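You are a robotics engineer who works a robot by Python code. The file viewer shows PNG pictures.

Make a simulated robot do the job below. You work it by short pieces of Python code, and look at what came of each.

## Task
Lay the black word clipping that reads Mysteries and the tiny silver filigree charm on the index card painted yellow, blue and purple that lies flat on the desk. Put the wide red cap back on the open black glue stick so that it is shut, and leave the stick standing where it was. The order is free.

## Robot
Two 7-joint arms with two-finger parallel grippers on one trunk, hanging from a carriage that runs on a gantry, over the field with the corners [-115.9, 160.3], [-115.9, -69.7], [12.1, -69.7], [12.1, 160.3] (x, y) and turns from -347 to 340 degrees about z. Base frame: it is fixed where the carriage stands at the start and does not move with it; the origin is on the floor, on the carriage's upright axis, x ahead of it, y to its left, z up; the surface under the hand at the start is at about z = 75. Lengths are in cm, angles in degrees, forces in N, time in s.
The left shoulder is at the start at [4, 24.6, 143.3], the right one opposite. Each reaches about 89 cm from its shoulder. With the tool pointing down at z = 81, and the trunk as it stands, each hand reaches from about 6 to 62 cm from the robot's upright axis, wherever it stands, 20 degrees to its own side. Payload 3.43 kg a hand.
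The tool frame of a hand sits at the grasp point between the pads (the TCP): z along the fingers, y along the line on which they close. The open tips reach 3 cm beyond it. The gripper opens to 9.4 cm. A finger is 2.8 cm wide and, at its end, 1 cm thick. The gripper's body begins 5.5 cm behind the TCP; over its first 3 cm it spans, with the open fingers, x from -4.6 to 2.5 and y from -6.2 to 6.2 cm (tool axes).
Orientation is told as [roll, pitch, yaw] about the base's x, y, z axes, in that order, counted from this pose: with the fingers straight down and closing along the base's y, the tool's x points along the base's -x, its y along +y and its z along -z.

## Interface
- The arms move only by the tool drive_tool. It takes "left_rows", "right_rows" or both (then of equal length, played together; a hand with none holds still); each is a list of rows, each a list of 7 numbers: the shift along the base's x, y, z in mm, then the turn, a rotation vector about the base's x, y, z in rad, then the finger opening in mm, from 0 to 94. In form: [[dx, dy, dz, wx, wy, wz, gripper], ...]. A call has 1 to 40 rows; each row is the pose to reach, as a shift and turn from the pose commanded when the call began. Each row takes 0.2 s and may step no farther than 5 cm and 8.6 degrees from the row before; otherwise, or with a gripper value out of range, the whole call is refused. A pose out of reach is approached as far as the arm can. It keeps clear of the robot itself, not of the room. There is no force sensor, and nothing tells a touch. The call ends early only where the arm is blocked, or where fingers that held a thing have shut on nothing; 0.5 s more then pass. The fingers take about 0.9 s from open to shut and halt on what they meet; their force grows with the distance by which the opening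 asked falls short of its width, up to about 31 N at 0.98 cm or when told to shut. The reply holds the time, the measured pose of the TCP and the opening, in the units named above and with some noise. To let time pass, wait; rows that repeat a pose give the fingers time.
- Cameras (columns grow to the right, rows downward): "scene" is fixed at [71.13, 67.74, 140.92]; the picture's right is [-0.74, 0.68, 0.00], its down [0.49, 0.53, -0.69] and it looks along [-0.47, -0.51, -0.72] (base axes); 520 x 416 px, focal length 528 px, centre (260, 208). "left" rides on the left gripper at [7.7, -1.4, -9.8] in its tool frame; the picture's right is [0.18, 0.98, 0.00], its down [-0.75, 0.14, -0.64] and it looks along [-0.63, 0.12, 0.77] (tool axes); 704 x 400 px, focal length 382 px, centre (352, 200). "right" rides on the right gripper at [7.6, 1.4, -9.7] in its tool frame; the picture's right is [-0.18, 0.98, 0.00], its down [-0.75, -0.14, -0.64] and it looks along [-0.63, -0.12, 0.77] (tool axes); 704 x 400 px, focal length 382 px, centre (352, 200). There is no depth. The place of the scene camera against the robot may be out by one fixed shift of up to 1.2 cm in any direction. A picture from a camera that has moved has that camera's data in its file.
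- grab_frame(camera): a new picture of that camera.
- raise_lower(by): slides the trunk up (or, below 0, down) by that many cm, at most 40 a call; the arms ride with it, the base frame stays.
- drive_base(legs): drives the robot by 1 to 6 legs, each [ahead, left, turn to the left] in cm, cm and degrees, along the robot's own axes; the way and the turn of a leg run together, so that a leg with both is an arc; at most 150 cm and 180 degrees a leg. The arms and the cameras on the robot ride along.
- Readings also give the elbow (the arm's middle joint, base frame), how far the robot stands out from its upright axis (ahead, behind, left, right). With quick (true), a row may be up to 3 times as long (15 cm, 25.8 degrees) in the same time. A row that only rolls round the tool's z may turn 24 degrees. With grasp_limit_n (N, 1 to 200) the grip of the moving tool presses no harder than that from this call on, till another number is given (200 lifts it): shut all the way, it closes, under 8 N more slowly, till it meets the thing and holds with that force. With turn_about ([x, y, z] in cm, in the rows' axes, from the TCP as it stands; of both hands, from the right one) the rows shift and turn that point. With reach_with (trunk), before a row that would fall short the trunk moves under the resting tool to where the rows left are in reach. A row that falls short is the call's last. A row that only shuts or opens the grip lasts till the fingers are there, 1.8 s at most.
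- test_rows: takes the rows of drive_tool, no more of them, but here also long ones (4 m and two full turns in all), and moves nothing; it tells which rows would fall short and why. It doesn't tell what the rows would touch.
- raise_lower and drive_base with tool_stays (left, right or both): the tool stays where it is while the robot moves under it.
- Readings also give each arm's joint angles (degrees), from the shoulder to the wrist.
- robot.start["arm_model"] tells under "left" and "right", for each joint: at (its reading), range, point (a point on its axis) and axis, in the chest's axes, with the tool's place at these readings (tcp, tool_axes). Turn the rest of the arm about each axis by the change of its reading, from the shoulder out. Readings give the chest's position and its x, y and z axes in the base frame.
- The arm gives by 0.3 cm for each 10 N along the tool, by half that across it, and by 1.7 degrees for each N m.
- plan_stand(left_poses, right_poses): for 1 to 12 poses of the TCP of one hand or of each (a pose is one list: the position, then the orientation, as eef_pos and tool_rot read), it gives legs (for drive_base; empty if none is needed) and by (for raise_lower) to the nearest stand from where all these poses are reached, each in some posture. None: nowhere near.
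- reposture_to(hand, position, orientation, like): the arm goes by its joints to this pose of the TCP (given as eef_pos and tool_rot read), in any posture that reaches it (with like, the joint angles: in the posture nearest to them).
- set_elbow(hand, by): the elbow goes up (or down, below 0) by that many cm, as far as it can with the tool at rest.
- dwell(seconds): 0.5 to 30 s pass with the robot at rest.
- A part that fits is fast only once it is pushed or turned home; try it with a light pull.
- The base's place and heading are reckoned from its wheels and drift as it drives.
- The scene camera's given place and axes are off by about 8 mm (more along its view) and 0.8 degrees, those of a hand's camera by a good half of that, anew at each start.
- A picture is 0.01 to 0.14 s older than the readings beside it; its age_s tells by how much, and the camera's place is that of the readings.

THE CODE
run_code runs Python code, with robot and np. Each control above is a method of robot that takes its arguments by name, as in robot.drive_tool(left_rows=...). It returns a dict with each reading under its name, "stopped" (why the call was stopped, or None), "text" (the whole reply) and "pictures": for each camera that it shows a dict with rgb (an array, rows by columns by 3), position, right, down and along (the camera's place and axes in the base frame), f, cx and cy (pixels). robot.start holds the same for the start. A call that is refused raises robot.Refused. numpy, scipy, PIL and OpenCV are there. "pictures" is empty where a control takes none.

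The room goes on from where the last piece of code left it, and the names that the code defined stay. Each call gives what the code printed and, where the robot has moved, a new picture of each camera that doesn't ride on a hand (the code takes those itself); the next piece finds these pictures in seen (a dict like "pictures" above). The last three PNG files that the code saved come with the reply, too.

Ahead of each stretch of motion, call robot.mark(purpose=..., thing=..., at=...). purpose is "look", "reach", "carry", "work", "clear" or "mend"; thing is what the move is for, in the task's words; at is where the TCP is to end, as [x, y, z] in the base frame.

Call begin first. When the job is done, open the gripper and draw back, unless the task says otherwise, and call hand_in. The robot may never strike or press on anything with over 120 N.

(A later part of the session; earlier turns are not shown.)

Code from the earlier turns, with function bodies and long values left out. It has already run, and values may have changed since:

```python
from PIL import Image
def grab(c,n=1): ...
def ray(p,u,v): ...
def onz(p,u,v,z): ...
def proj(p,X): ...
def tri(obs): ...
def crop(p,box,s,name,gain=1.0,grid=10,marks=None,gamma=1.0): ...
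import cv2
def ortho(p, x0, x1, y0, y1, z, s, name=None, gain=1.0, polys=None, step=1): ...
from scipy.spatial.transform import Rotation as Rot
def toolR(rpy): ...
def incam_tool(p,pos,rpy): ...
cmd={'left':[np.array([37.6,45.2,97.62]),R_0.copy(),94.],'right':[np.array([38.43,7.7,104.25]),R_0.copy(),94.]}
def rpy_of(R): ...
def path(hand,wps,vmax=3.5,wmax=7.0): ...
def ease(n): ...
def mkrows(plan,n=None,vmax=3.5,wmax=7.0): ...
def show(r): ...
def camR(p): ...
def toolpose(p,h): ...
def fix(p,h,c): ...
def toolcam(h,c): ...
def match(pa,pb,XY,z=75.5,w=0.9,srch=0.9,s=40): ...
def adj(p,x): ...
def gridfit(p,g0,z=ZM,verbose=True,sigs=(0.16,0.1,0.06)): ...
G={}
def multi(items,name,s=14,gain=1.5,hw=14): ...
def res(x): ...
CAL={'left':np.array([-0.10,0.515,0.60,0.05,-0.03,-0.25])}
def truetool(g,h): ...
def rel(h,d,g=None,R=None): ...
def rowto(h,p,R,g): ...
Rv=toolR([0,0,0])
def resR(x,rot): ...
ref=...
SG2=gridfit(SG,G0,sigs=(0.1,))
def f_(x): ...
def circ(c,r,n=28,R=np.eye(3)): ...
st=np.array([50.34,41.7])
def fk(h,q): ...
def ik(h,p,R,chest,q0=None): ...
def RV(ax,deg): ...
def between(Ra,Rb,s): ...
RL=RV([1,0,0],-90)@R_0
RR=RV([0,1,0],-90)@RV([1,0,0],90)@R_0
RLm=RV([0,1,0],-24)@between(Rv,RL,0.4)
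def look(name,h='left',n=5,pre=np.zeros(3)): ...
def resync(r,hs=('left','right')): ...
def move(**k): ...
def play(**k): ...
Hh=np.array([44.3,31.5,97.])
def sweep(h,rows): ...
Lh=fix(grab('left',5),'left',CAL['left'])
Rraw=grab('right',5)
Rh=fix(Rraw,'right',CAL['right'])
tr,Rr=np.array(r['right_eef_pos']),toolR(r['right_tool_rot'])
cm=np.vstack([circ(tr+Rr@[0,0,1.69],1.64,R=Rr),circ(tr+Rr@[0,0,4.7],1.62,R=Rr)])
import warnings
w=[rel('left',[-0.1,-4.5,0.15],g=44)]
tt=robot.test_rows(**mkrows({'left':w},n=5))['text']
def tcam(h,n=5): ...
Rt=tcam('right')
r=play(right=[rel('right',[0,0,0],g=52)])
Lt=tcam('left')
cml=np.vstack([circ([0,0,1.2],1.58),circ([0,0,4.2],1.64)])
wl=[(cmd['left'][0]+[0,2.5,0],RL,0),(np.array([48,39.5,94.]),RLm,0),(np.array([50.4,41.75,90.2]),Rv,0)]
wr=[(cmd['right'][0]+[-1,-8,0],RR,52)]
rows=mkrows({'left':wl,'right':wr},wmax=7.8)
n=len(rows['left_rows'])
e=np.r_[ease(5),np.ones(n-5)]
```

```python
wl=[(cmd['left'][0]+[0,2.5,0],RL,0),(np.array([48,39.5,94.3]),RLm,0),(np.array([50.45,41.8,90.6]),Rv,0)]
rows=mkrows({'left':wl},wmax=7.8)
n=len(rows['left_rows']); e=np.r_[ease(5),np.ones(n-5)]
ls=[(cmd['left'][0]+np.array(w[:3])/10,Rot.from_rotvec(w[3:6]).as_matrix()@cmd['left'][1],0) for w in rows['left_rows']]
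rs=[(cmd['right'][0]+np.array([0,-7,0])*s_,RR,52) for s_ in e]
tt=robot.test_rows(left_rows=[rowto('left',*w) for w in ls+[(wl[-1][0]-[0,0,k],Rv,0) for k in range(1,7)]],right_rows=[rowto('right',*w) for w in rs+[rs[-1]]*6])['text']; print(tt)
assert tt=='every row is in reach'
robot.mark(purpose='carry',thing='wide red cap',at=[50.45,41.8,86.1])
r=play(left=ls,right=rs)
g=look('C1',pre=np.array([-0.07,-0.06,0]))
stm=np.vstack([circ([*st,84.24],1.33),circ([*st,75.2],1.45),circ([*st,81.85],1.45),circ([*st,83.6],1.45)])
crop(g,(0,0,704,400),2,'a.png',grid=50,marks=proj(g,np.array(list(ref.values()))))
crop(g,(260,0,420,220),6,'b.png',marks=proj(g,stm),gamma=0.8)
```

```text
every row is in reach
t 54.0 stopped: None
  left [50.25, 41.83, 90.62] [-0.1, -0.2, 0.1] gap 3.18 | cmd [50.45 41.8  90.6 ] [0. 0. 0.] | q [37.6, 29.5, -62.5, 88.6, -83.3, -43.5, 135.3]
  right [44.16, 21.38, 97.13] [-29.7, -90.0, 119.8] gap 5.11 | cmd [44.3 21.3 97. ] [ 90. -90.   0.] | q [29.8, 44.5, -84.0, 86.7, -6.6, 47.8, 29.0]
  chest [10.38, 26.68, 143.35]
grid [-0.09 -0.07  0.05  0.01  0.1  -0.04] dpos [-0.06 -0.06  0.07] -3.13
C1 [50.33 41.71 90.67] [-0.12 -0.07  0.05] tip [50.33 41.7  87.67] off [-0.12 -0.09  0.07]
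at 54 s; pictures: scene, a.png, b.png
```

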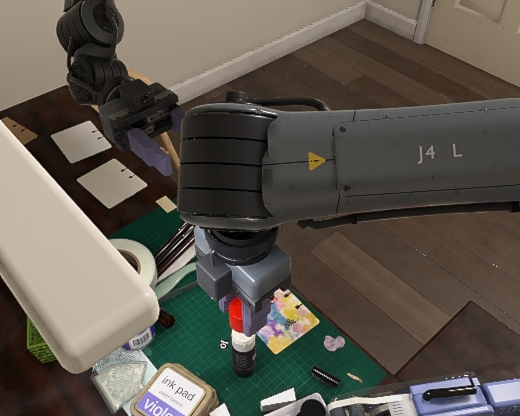

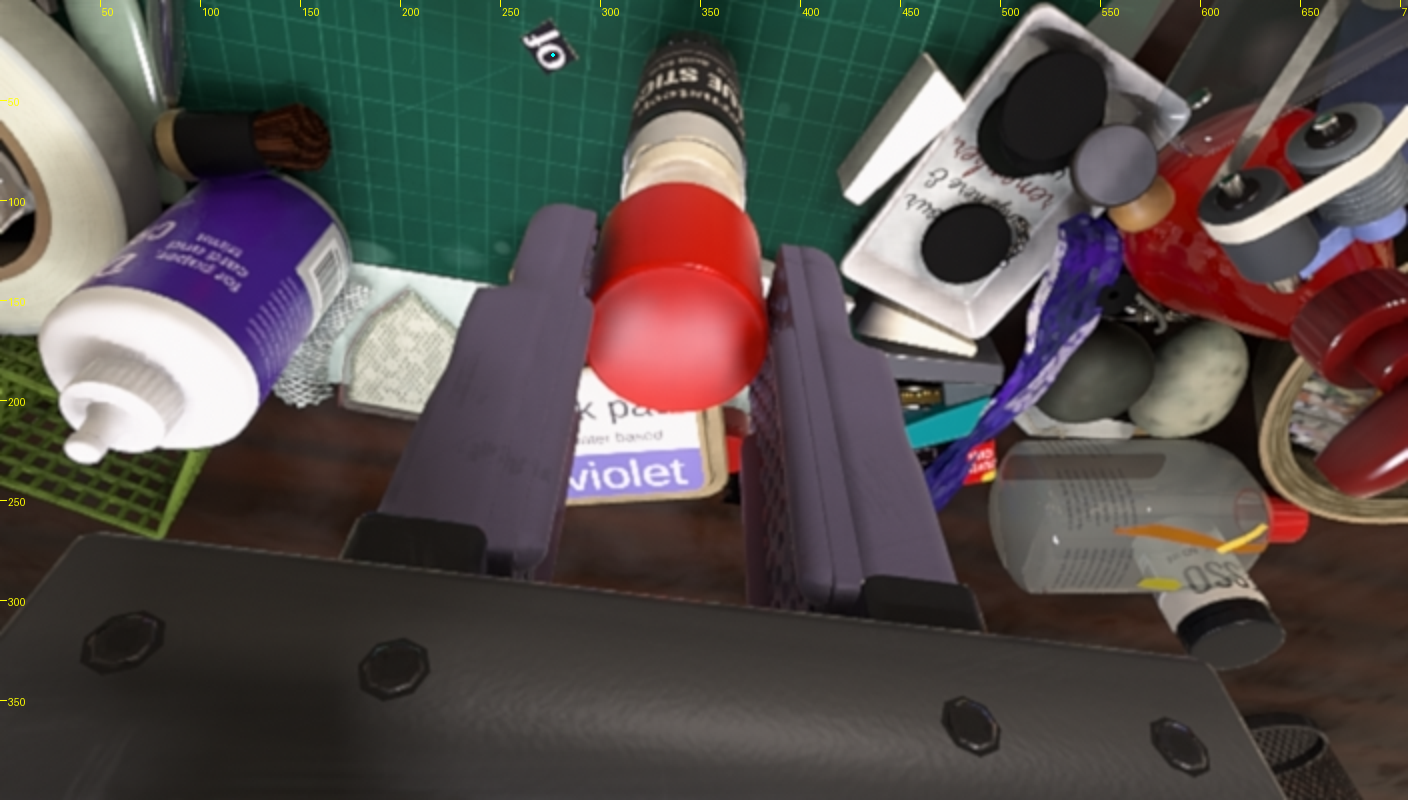

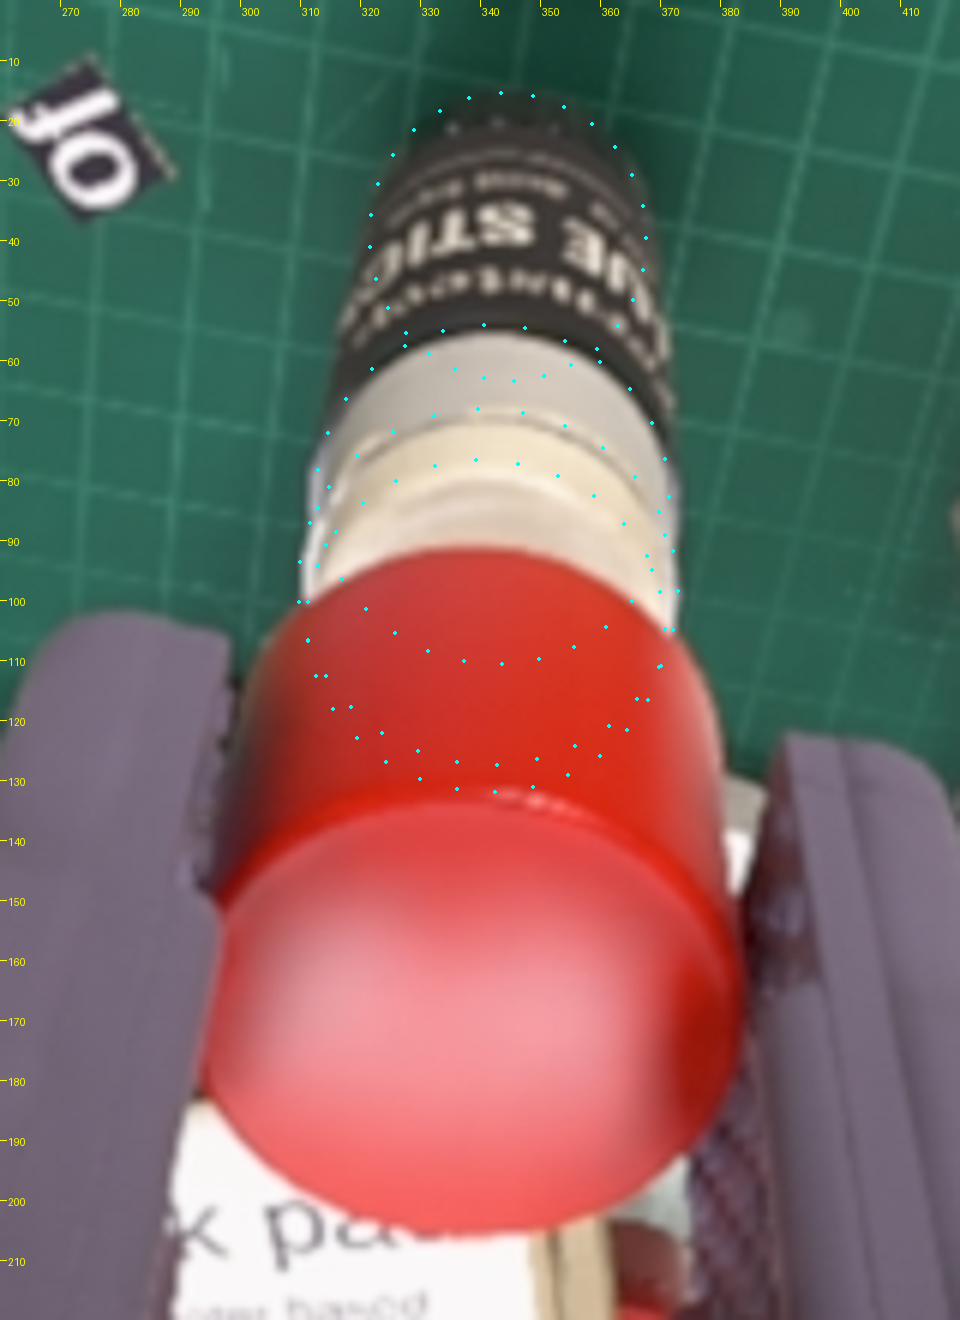

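```python
st=np.array([50.39,41.72])
stm=np.vstack([circ([*st,84.28],1.28,40),circ([*st,75.2],1.42,40),circ([*st,76.3],1.5,40),circ([*st,81.87],1.44,40),circ([*st,83.55],1.44,40)])
crop(G['R2'],(535,20,704,230),6,'a.png',marks=proj(G['R2'],stm),gamma=0.7)
t,R=truetool(G['C1'],'left'); caprim=np.array([0.06,0.02,4.2]); cc=t+R@caprim; print(cc)
cmw=np.vstack([circ(cc,1.65,40),circ(cc+[0,0,3],1.6,40)])
S=dict(SG2); S['rgb']=grab('scene',8)['rgb']
crop(S,(215,285,275,385),12,'b.png',marks=proj(S,np.vstack([stm,cmw])),gamma=0.8)
crop(G['C1'],(285,0,400,140),9,'c.png',marks=proj(G['C1'],np.vstack([stm,cmw])),gamma=0.8)
```

```text
[50.28 41.72 86.47]
at 54 s; pictures: a.png, b.png, c.png
```

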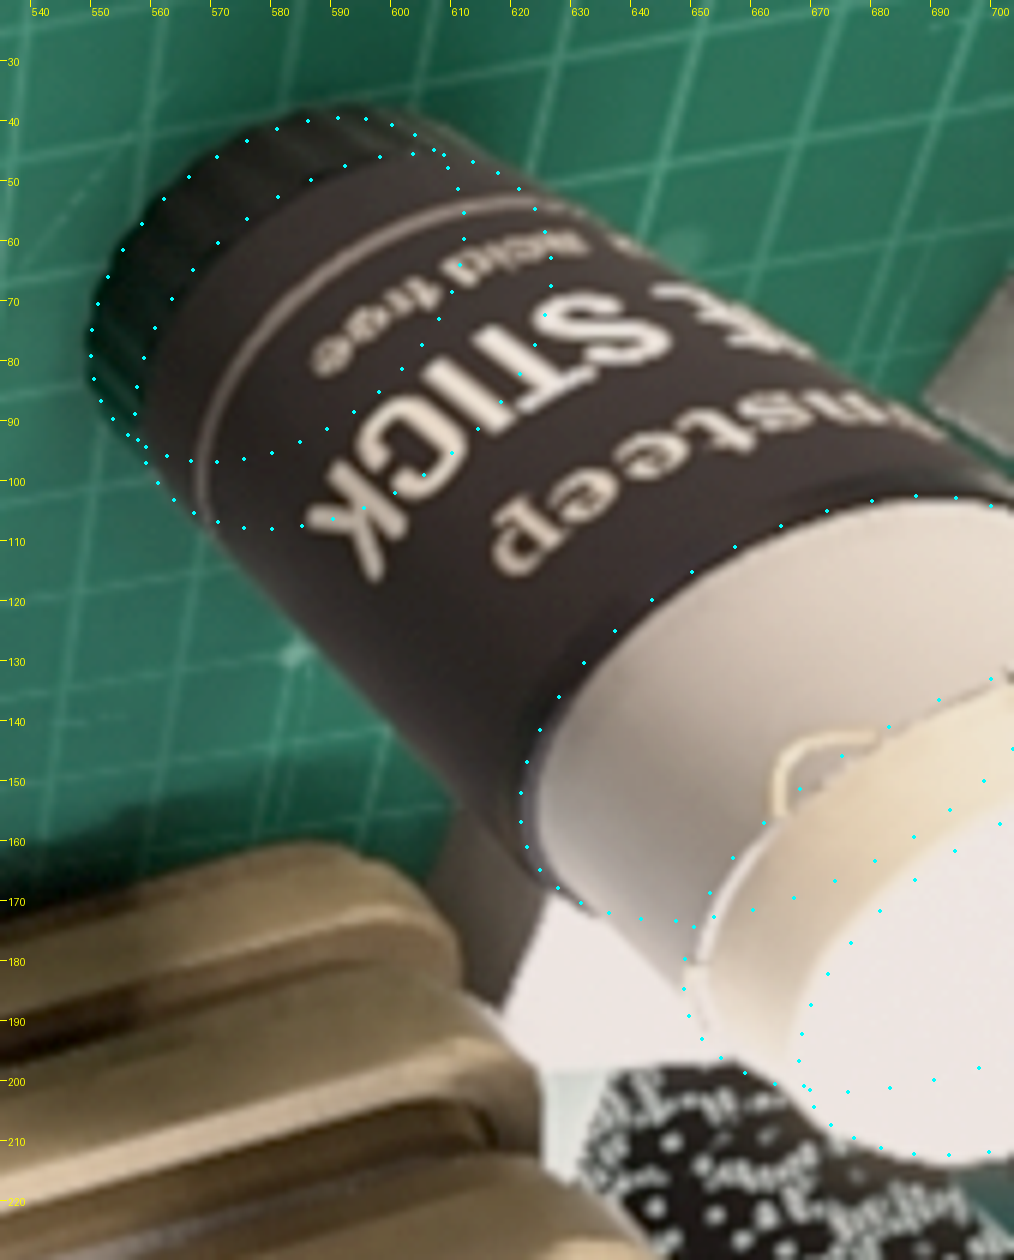

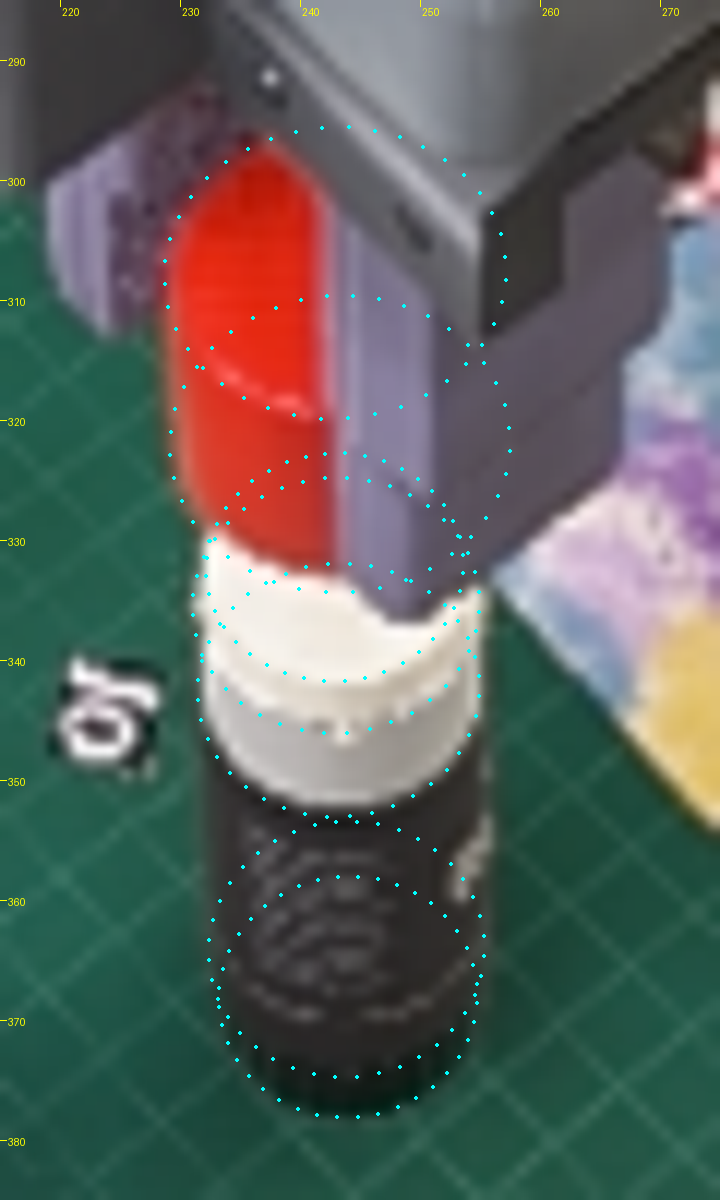

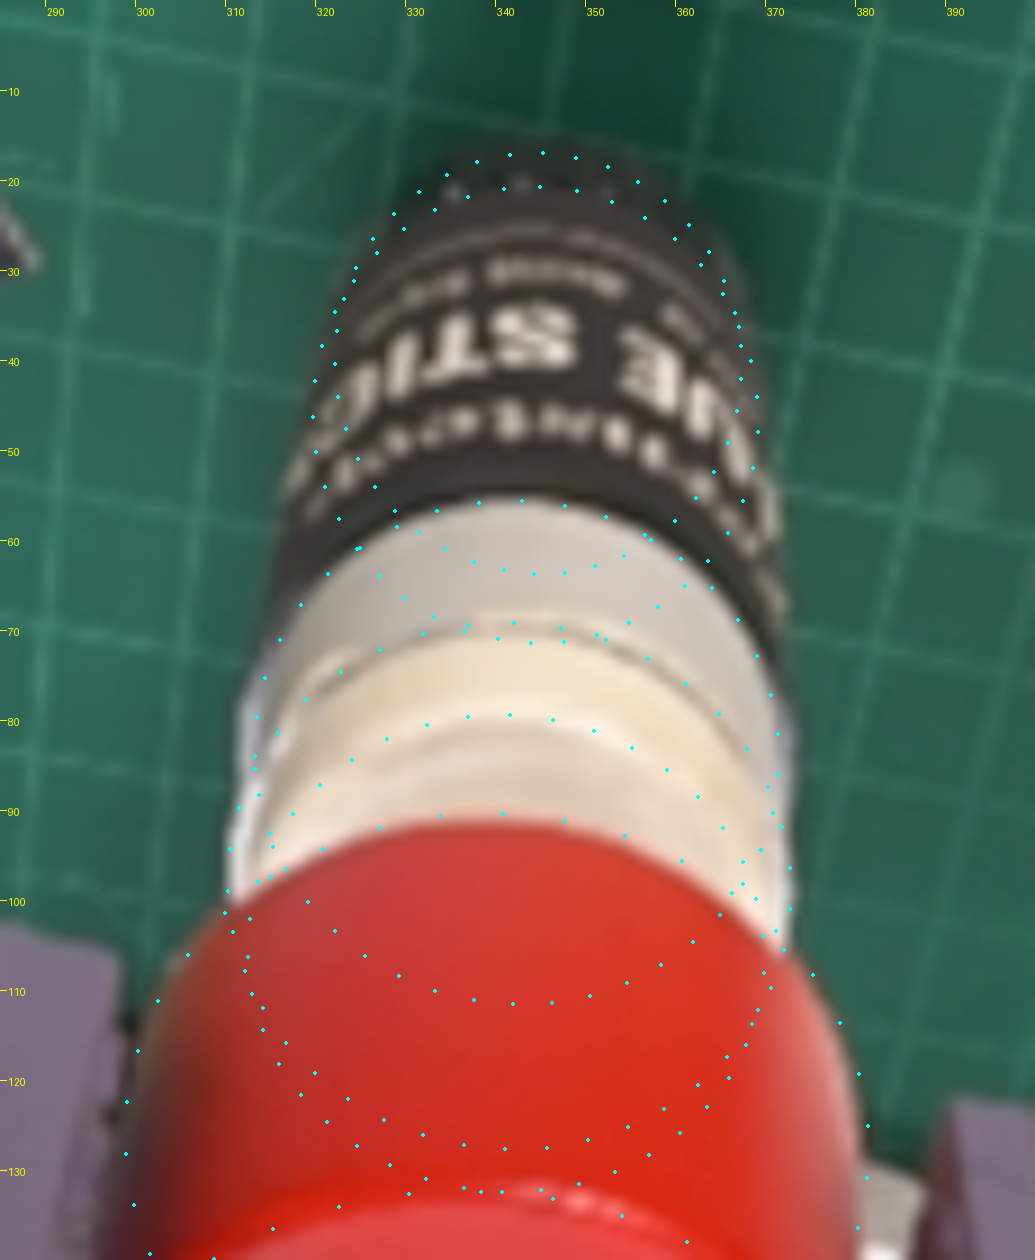

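```python
st=np.array([50.35,41.72]); caprim=np.array([0.04,0.0,4.2])
stm=np.vstack([circ([*st,75.2],1.45,40)[10:31],circ([*st,81.87],1.41,40)[10:31],circ([*st,83.55],1.41,40)[10:31]])
def capcheck(name):
    g=look(name,pre=np.array([-0.1,-0.1,0.05])); t,R=truetool(g,'left'); cc=t+R@caprim; print('rim',cc,'err',cc[:2]-st)
    cmw=np.vstack([circ(cc,1.64,40)[10:31],circ(cc+[0,0,3],1.6,40)])
    crop(g,(270,30,410,220),6,'c.png',marks=proj(g,np.vstack([stm,cmw])),gamma=0.8); return cc
r=move(left=[rel('left',[0.05,0.02,-2.05])],n=4)
cc=capcheck('C2')
```

```text
t 55.3 stopped: None
  left [50.61, 41.72, 88.58] [0.0, -0.1, 0.1] gap 3.18 | cmd [50.5  41.82 88.55] [0. 0. 0.] | q [41.6, 30.3, -71.5, 86.2, -75.8, -39.4, 134.1]
  right [44.18, 21.38, 97.16] [-40.8, -89.9, 130.9] gap 5.11 | cmd [44.3 21.3 97. ] [ 90. -90.   0.] | q [29.8, 44.5, -84.0, 86.8, -6.7, 47.7, 29.0]
  chest [10.39, 26.68, 143.3]
grid [-0.06 -0.05 -0.05 -0.01  0.05 -0.1 ] dpos [-0.02 -0.04 -0.04] -3.09
C2 [50.42 41.63 88.61] [-0.03 -0.02 -0.  ] tip [50.42 41.63 85.61] off [-0.08 -0.19  0.06]
rim [50.38 41.63 84.41] err [ 0.03 -0.09]
at 55 s; pictures: scene, c.png
```

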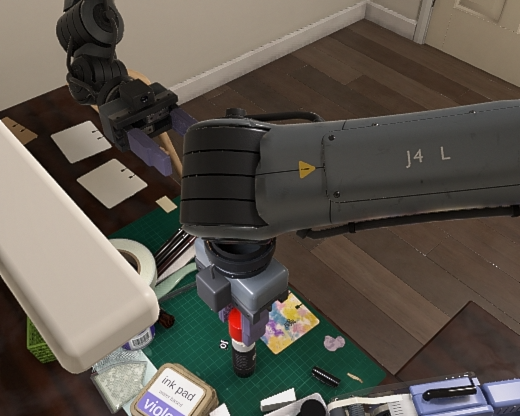

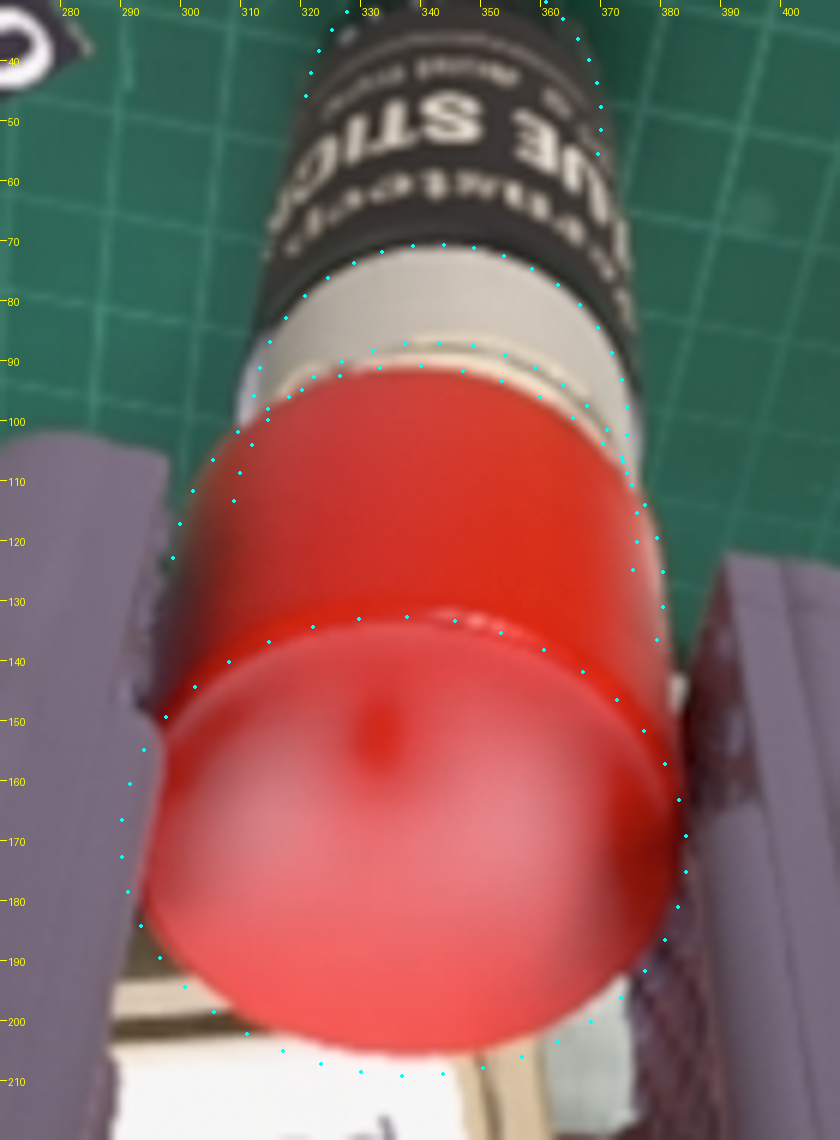

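```python
r=play(left=[rel('left',[-0.02,0.08,-0.15]),rel('left',[-0.02,0.08,-0.45]),rel('left',[-0.02,0.08,-0.68])])
cc=capcheck('C3')
```

```text
t 56.2 stopped: None
  left [50.57, 41.77, 87.84] [-0.1, -0.1, 0.1] gap 3.18 | cmd [50.48 41.9  87.87] [0. 0. 0.] | q [41.2, 30.2, -71.7, 85.2, -74.4, -39.5, 132.7]
  right [44.17, 21.37, 97.16] [-36.4, -89.9, 126.3] gap 5.11 | cmd [44.3 21.3 97. ] [ 90. -90.   0.] | q [29.8, 44.5, -84.0, 86.9, -6.7, 47.7, 29.0]
  chest [10.38, 26.68, 143.3]
grid [ 0.03  0.13 -0.02  0.07  0.1  -0.04] dpos [ 0.08  0.11 -0.  ] -3.06
C3 [50.38 41.73 87.92] [-0.06  0.03  0.01] tip [50.38 41.72 84.92] off [-0.1  -0.17  0.05]
rim [50.34 41.72 83.72] err [-0.01  0.  ]
at 56 s; pictures: scene, c.png
```

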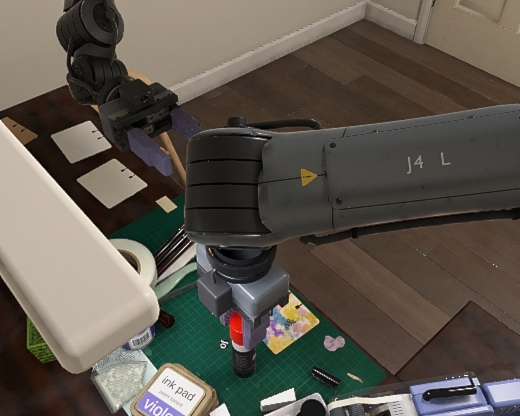

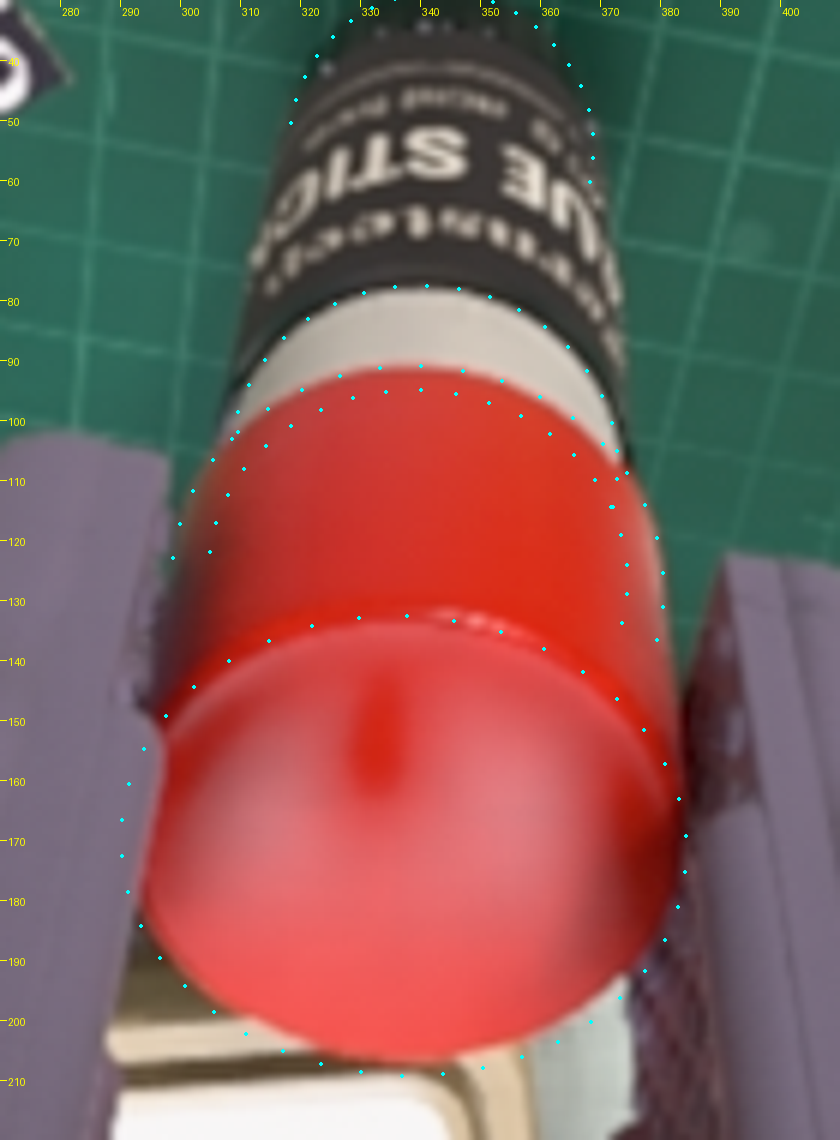

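```python
robot.mark(purpose='work',thing='wide red cap',at=[50.48,41.9,85.8])
r=move(left=[rel('left',[0,0,-1.5])],n=5,kw=dict(grasp_limit_n=200))
cc=capcheck('C4')
```

```text
t 57.6 stopped: None
  left [50.49, 41.71, 86.27] [-0.1, -0.1, 0.0] gap 3.17 | cmd [50.48 41.9  86.37] [0. 0. 0.] | q [40.4, 29.5, -72.4, 82.7, -71.3, -39.6, 129.7]
  right [44.18, 21.37, 97.16] [-37.0, -89.9, 127.0] gap 5.11 | cmd [44.3 21.3 97. ] [ 90. -90.   0.] | q [29.8, 44.5, -84.0, 86.9, -6.7, 47.7, 29.0]
  chest [10.39, 26.68, 143.3]
grid [-0.01  0.04 -0.14  0.02  0.17 -0.01] dpos [ 0.11  0.01 -0.12] -3.02
C4 [50.41 41.71 86.37] [-0.06  0.   -0.02] tip [50.41 41.7  83.37] off [-0.07 -0.19 -0.  ]
rim [50.37 41.7  82.17] err [ 0.02 -0.02]
at 58 s; pictures: scene, c.png
```

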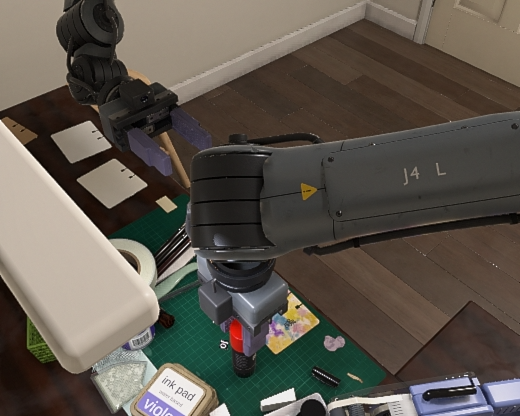

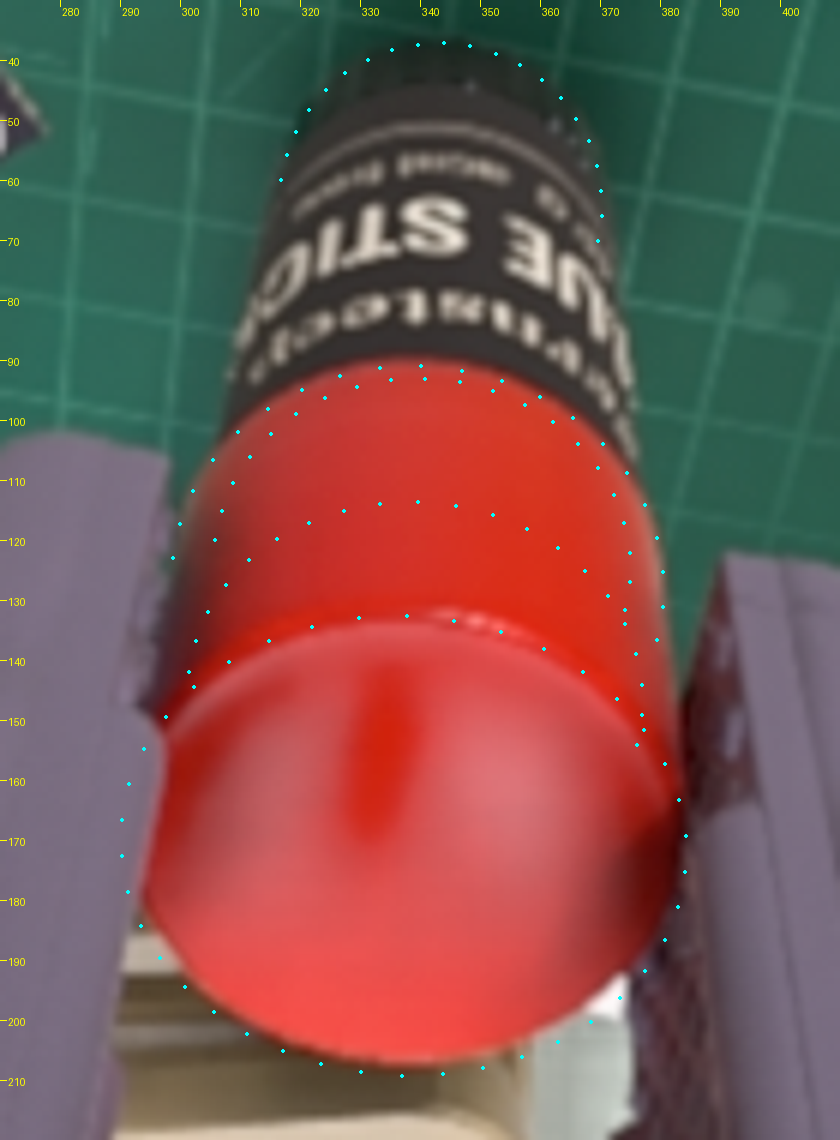

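```python
r=move(left=[rel('left',[0,0,-0.9])],n=5)
cc=capcheck('C5')
```

```text
t 58.7 stopped: None
  left [50.73, 41.89, 86.07] [0.0, 0.2, 0.0] gap 3.17 | cmd [50.48 41.9  85.47] [0. 0. 0.] | q [40.3, 29.1, -72.4, 81.8, -71.3, -39.4, 129.2]
  right [44.33, 21.34, 97.1] [-60.7, -89.9, 150.6] gap 5.11 | cmd [44.3 21.3 97. ] [ 90. -90.   0.] | q [29.8, 44.5, -84.0, 86.7, -6.6, 47.8, 29.0]
  chest [10.38, 26.78, 143.36]
grid [ 0.03  0.06  0.04 -0.04  0.1  -0.04] dpos [0.06 0.08 0.05] -3.0
C5 [50.54 41.74 86.2 ] [-0.    0.28 -0.07] tip [50.53 41.74 83.2 ] off [ 0.06 -0.16  0.73]
rim [50.48 41.74 82.  ] err [0.13 0.02]
at 59 s; pictures: scene, c.png
```

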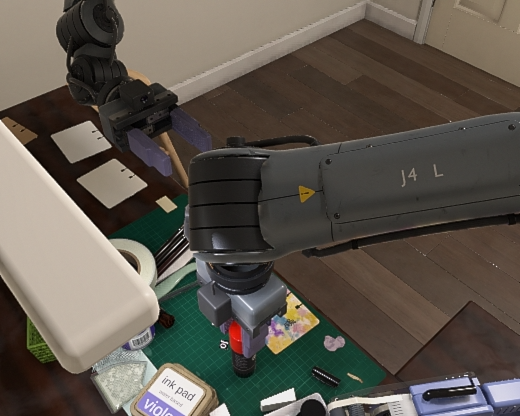

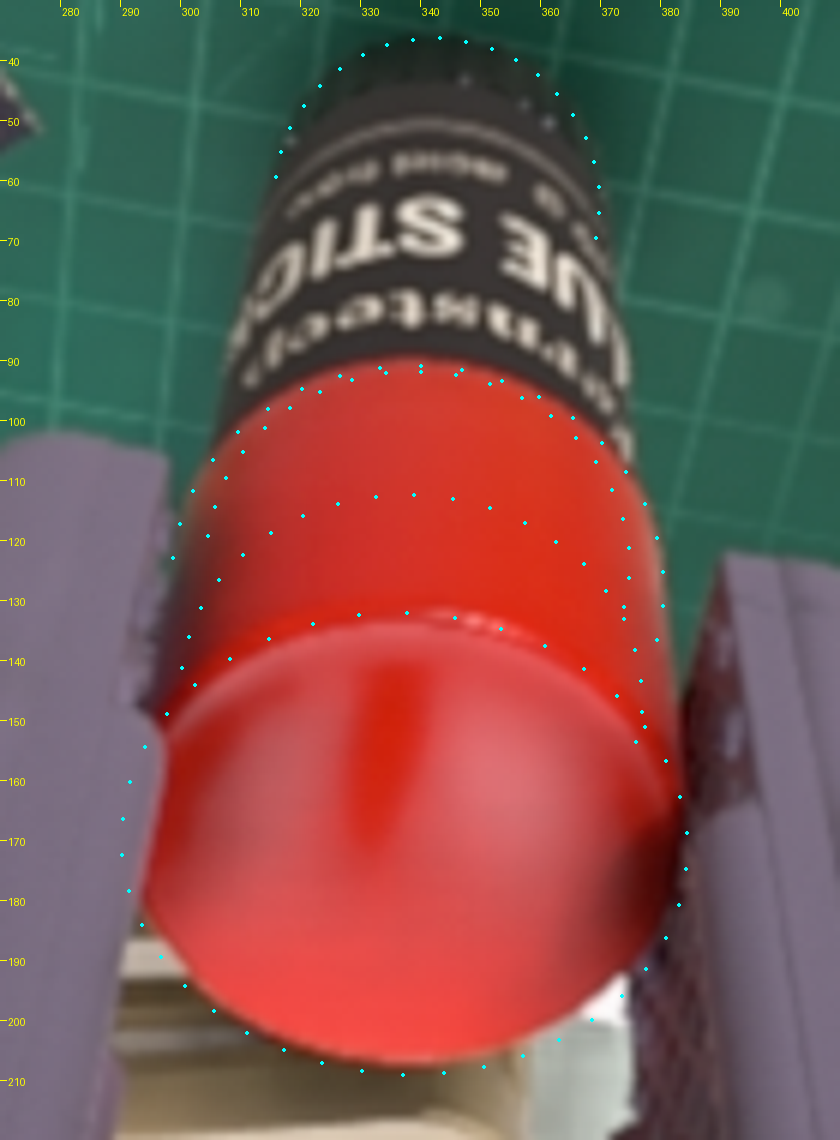

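```python
r=play(left=[rel('left',[-0.08,0,-0.15]),rel('left',[-0.12,0,-0.3])])
cc=capcheck('C6')
r=move(left=[(np.array([50.48,41.9,86.65]),Rv,0)],n=5)
cc=capcheck('C7')
ims=[]
for k in ['C4','C6','C7']:
    crop(G[k],(295,20,385,150),5,'/tmp/t.bmp',marks=proj(G[k],stm[:21]),gamma=0.6); ims.append(np.array(Image.open('/tmp/t.bmp')))
Image.fromarray(np.hstack(ims)).save('a.png')
def shift(a,b,box=(322,55,362,84)):
    A=cv2.resize(cv2.cvtColor(a['rgb'],cv2.COLOR_RGB2GRAY)[box[1]:box[3],box[0]:box[2]],None,fx=8,fy=8,interpolation=cv2.INTER_CUBIC)
    Bm=cv2.resize(cv2.cvtColor(b['rgb'],cv2.COLOR_RGB2GRAY)[box[1]-12:box[3]+12,box[0]-12:box[2]+12],None,fx=8,fy=8,interpolation=cv2.INTER_CUBIC)
    _,v,_,l=cv2.minMaxLoc(cv2.matchTemplate(Bm,A,cv2.TM_CCOEFF_NORMED)); return l[0]/8-12,l[1]/8-12,round(v,2)
for k in ['C4','C5','C7']: print(k,shift(G['C6'],G[k]))
```

```text
t 59.3 stopped: None
  left [50.75, 41.87, 86.05] [-0.1, -0.1, 0.1] gap 3.17 | cmd [50.36 41.9  85.17] [0. 0. 0.] | q [40.2, 29.2, -72.4, 82.0, -71.0, -39.6, 129.1]
  right [44.35, 21.36, 97.1] [-69.5, -89.9, 159.7] gap 5.11 | cmd [44.3 21.3 97. ] [ 90. -90.   0.] | q [29.8, 44.5, -84.0, 86.7, -6.7, 47.8, 29.0]
  chest [10.4, 26.79, 143.35]
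grid [-0.01 -0.   -0.03  0.03  0.15  0.01] dpos [ 0.05 -0.02 -0.  ] -2.99
C6 [50.57 41.72 86.19] [-0.02  0.06 -0.08] tip [50.56 41.71 83.19] off [ 0.21 -0.18  1.02]
rim [50.52 41.71 81.99] err [ 0.17 -0.01]
t 60.6 stopped: None
  left [50.45, 41.86, 86.66] [-0.1, -0.1, 0.2] gap 3.17 | cmd [50.48 41.9  86.65] [0. 0. 0.] | q [40.2, 29.7, -72.0, 83.3, -72.0, -39.8, 130.2]
  right [44.31, 21.21, 97.12] [-36.4, -89.9, 126.4] gap 5.11 | cmd [44.3 21.3 97. ] [ 90. -90.   0.] | q [29.8, 44.6, -84.0, 86.9, -6.7, 47.7, 29.0]
  chest [10.34, 26.74, 143.32]
grid [-0.07 -0.01 -0.02 -0.02  0.15 -0.05] dpos [-0.  0. -0.] -3.02
C7 [50.31 41.72 86.62] [-0.08  0.05  0.01] tip [50.31 41.72 83.62] off [-0.17 -0.18 -0.03]
rim [50.27 41.71 82.42] err [-0.08 -0.01]
C4 (0.25, 0.5, 0.96)
C5 (-0.5, 0.5, 0.98)
C7 (-0.125, 0.0, 1.0)
at 61 s; pictures: scene, c.png, a.png
```

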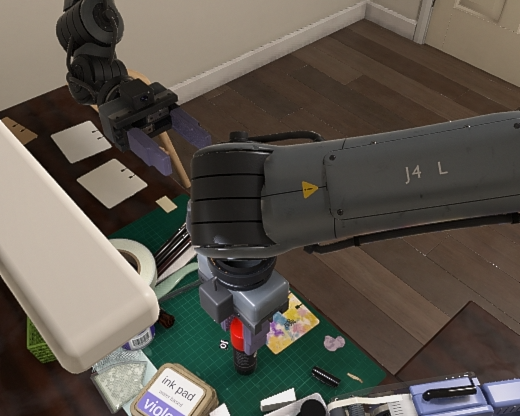

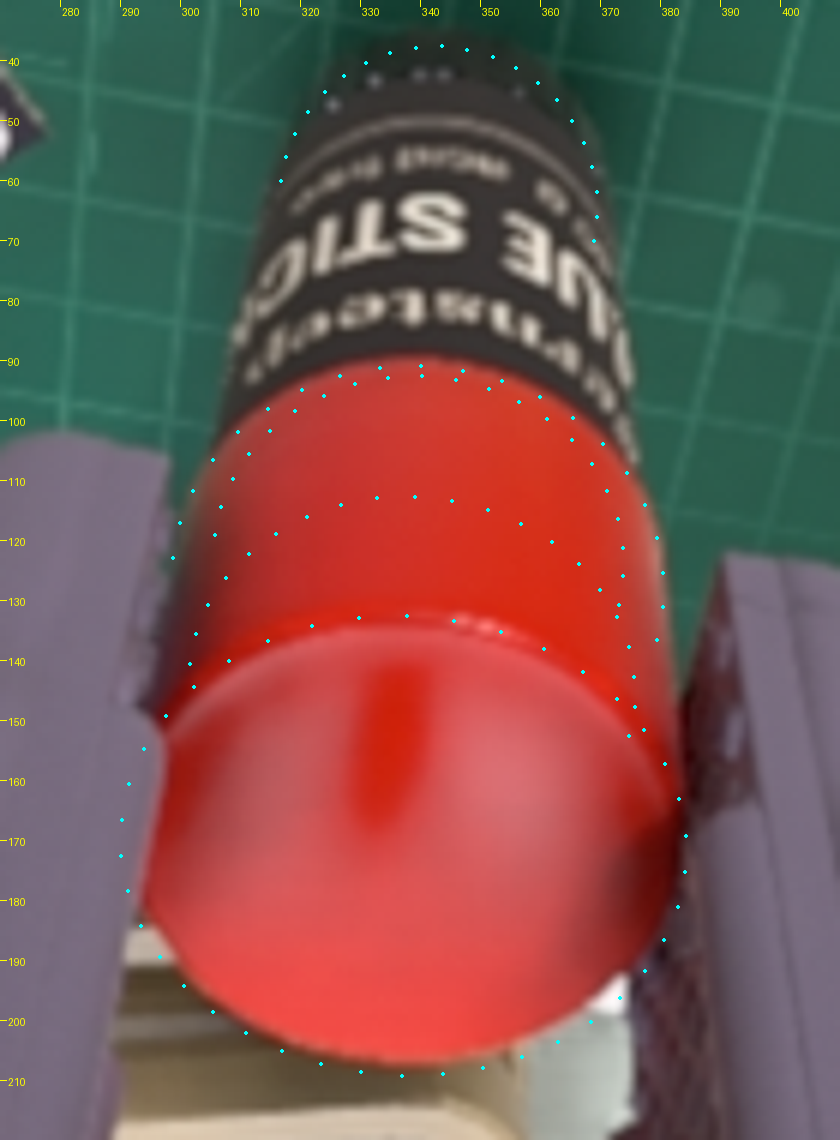

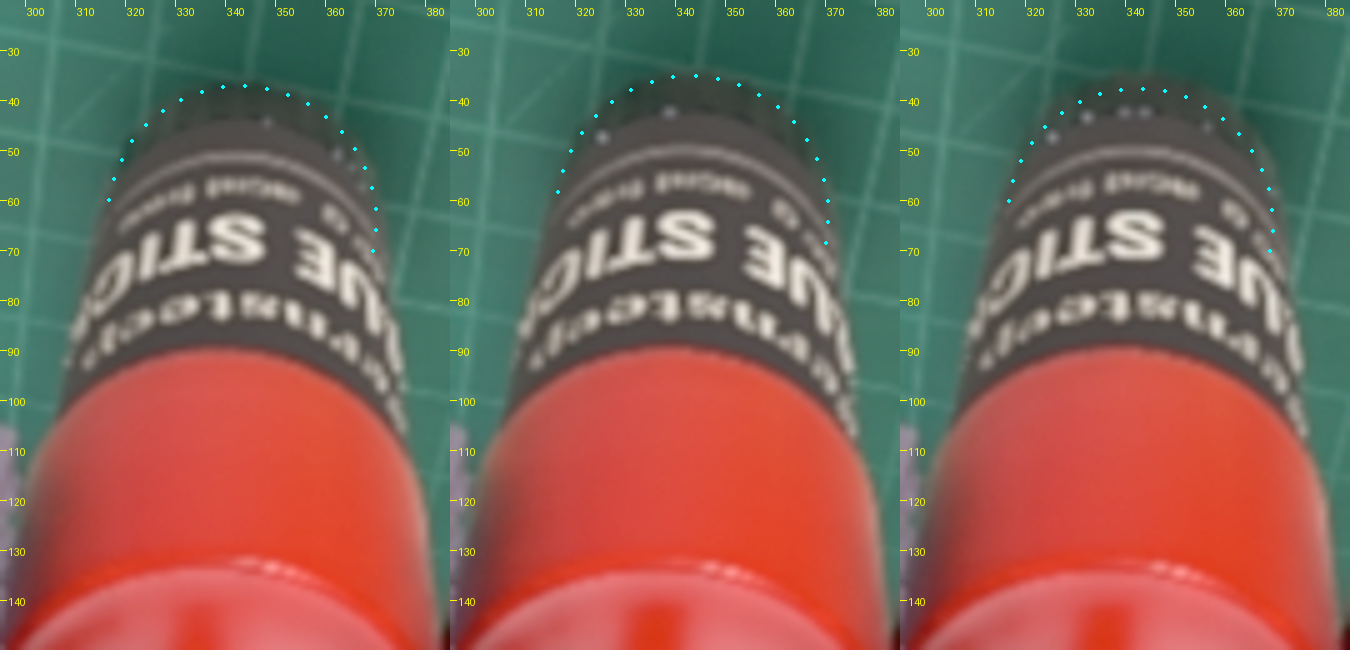

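```python
robot.mark(purpose='carry',thing='black glue stick',at=[50.5,41.9,86.15])
r=move(left=[(np.array([50.5,41.9,86.13]),Rv,0)],n=3)
cc=capcheck('C8')
assert cc[2]<82.12
w=[(np.array([50.3,41.9,90.5]),Rv,55),(np.array([45.5,42.5,95.]),RV([0,1,0],-8)@between(Rv,RL,0.1),70)]
tt=robot.test_rows(**mkrows({'left':w}))['text']; print(tt)
assert tt=='every row is in reach'
robot.mark(purpose='clear',thing='wide red cap',at=[45.5,42.5,95])
r=play(left=[rel('left',[0,0,0],g=55)])
r=move(left=w)
S['rgb']=grab('scene',8)['rgb']
Lf=fix(grab('left',5),'left',CAL['left'])
crop(Lf,(0,0,704,400),2,'a.png',grid=50)
crop(S,(205,270,335,390),8,'b.png',marks=proj(S,np.vstack([circ([*st,81.87],1.64),circ([*st,84.87],1.6)])))
```

```text
t 61.6 stopped: None
  left [50.56, 41.77, 86.25] [-0.2, 0.2, 0.0] gap 3.17 | cmd [50.5  41.9  86.13] [0. 0. 0.] | q [40.1, 29.4, -72.1, 82.3, -71.3, -39.6, 129.2]
  right [44.3, 21.23, 97.09] [-35.9, -89.9, 125.9] gap 5.11 | cmd [44.3 21.3 97. ] [ 90. -90.   0.] | q [29.8, 44.5, -84.0, 86.9, -6.7, 47.7, 29.0]
  chest [10.34, 26.75, 143.33]
grid [-0.02 -0.08 -0.03 -0.01  0.14  0.  ] dpos [ 0.04 -0.08 -0.01] -3.04
C8 [50.42 41.75 86.23] [-0.08  0.17 -0.06] tip [50.41 41.74 83.23] off [-0.08 -0.15  0.1 ]
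rim [50.36 41.74 82.03] err [0.01 0.02]
every row is in reach
t 62.5 stopped: None
  left [50.57, 41.75, 86.11] [-0.2, 0.2, 0.0] gap 5.46 | cmd [50.5  41.9  86.13] [0. 0. 0.] | q [40.1, 29.3, -72.1, 82.1, -71.1, -39.5, 129.0]
  right [44.31, 21.23, 97.1] [-39.7, -89.9, 129.8] gap 5.11 | cmd [44.3 21.3 97. ] [ 90. -90.   0.] | q [29.8, 44.6, -84.0, 86.9, -6.7, 47.7, 29.0]
  chest [10.35, 26.75, 143.32]
t 64.3 stopped: None
  left [45.49, 42.44, 94.98] [-9.1, -7.9, 0.3] gap 6.91 | cmd [45.5 42.5 95. ] [-9. -8. -0.] | q [41.9, 46.7, -75.6, 113.8, -65.7, -39.0, 140.0]
  right [44.31, 21.24, 97.09] [-37.9, -89.9, 128.0] gap 5.11 | cmd [44.3 21.3 97. ] [ 90. -90.   0.] | q [29.8, 44.6, -84.0, 86.9, -6.7, 47.7, 29.0]
  chest [10.34, 26.76, 143.32]
at 64 s; pictures: scene, c.png, a.png, b.png
```

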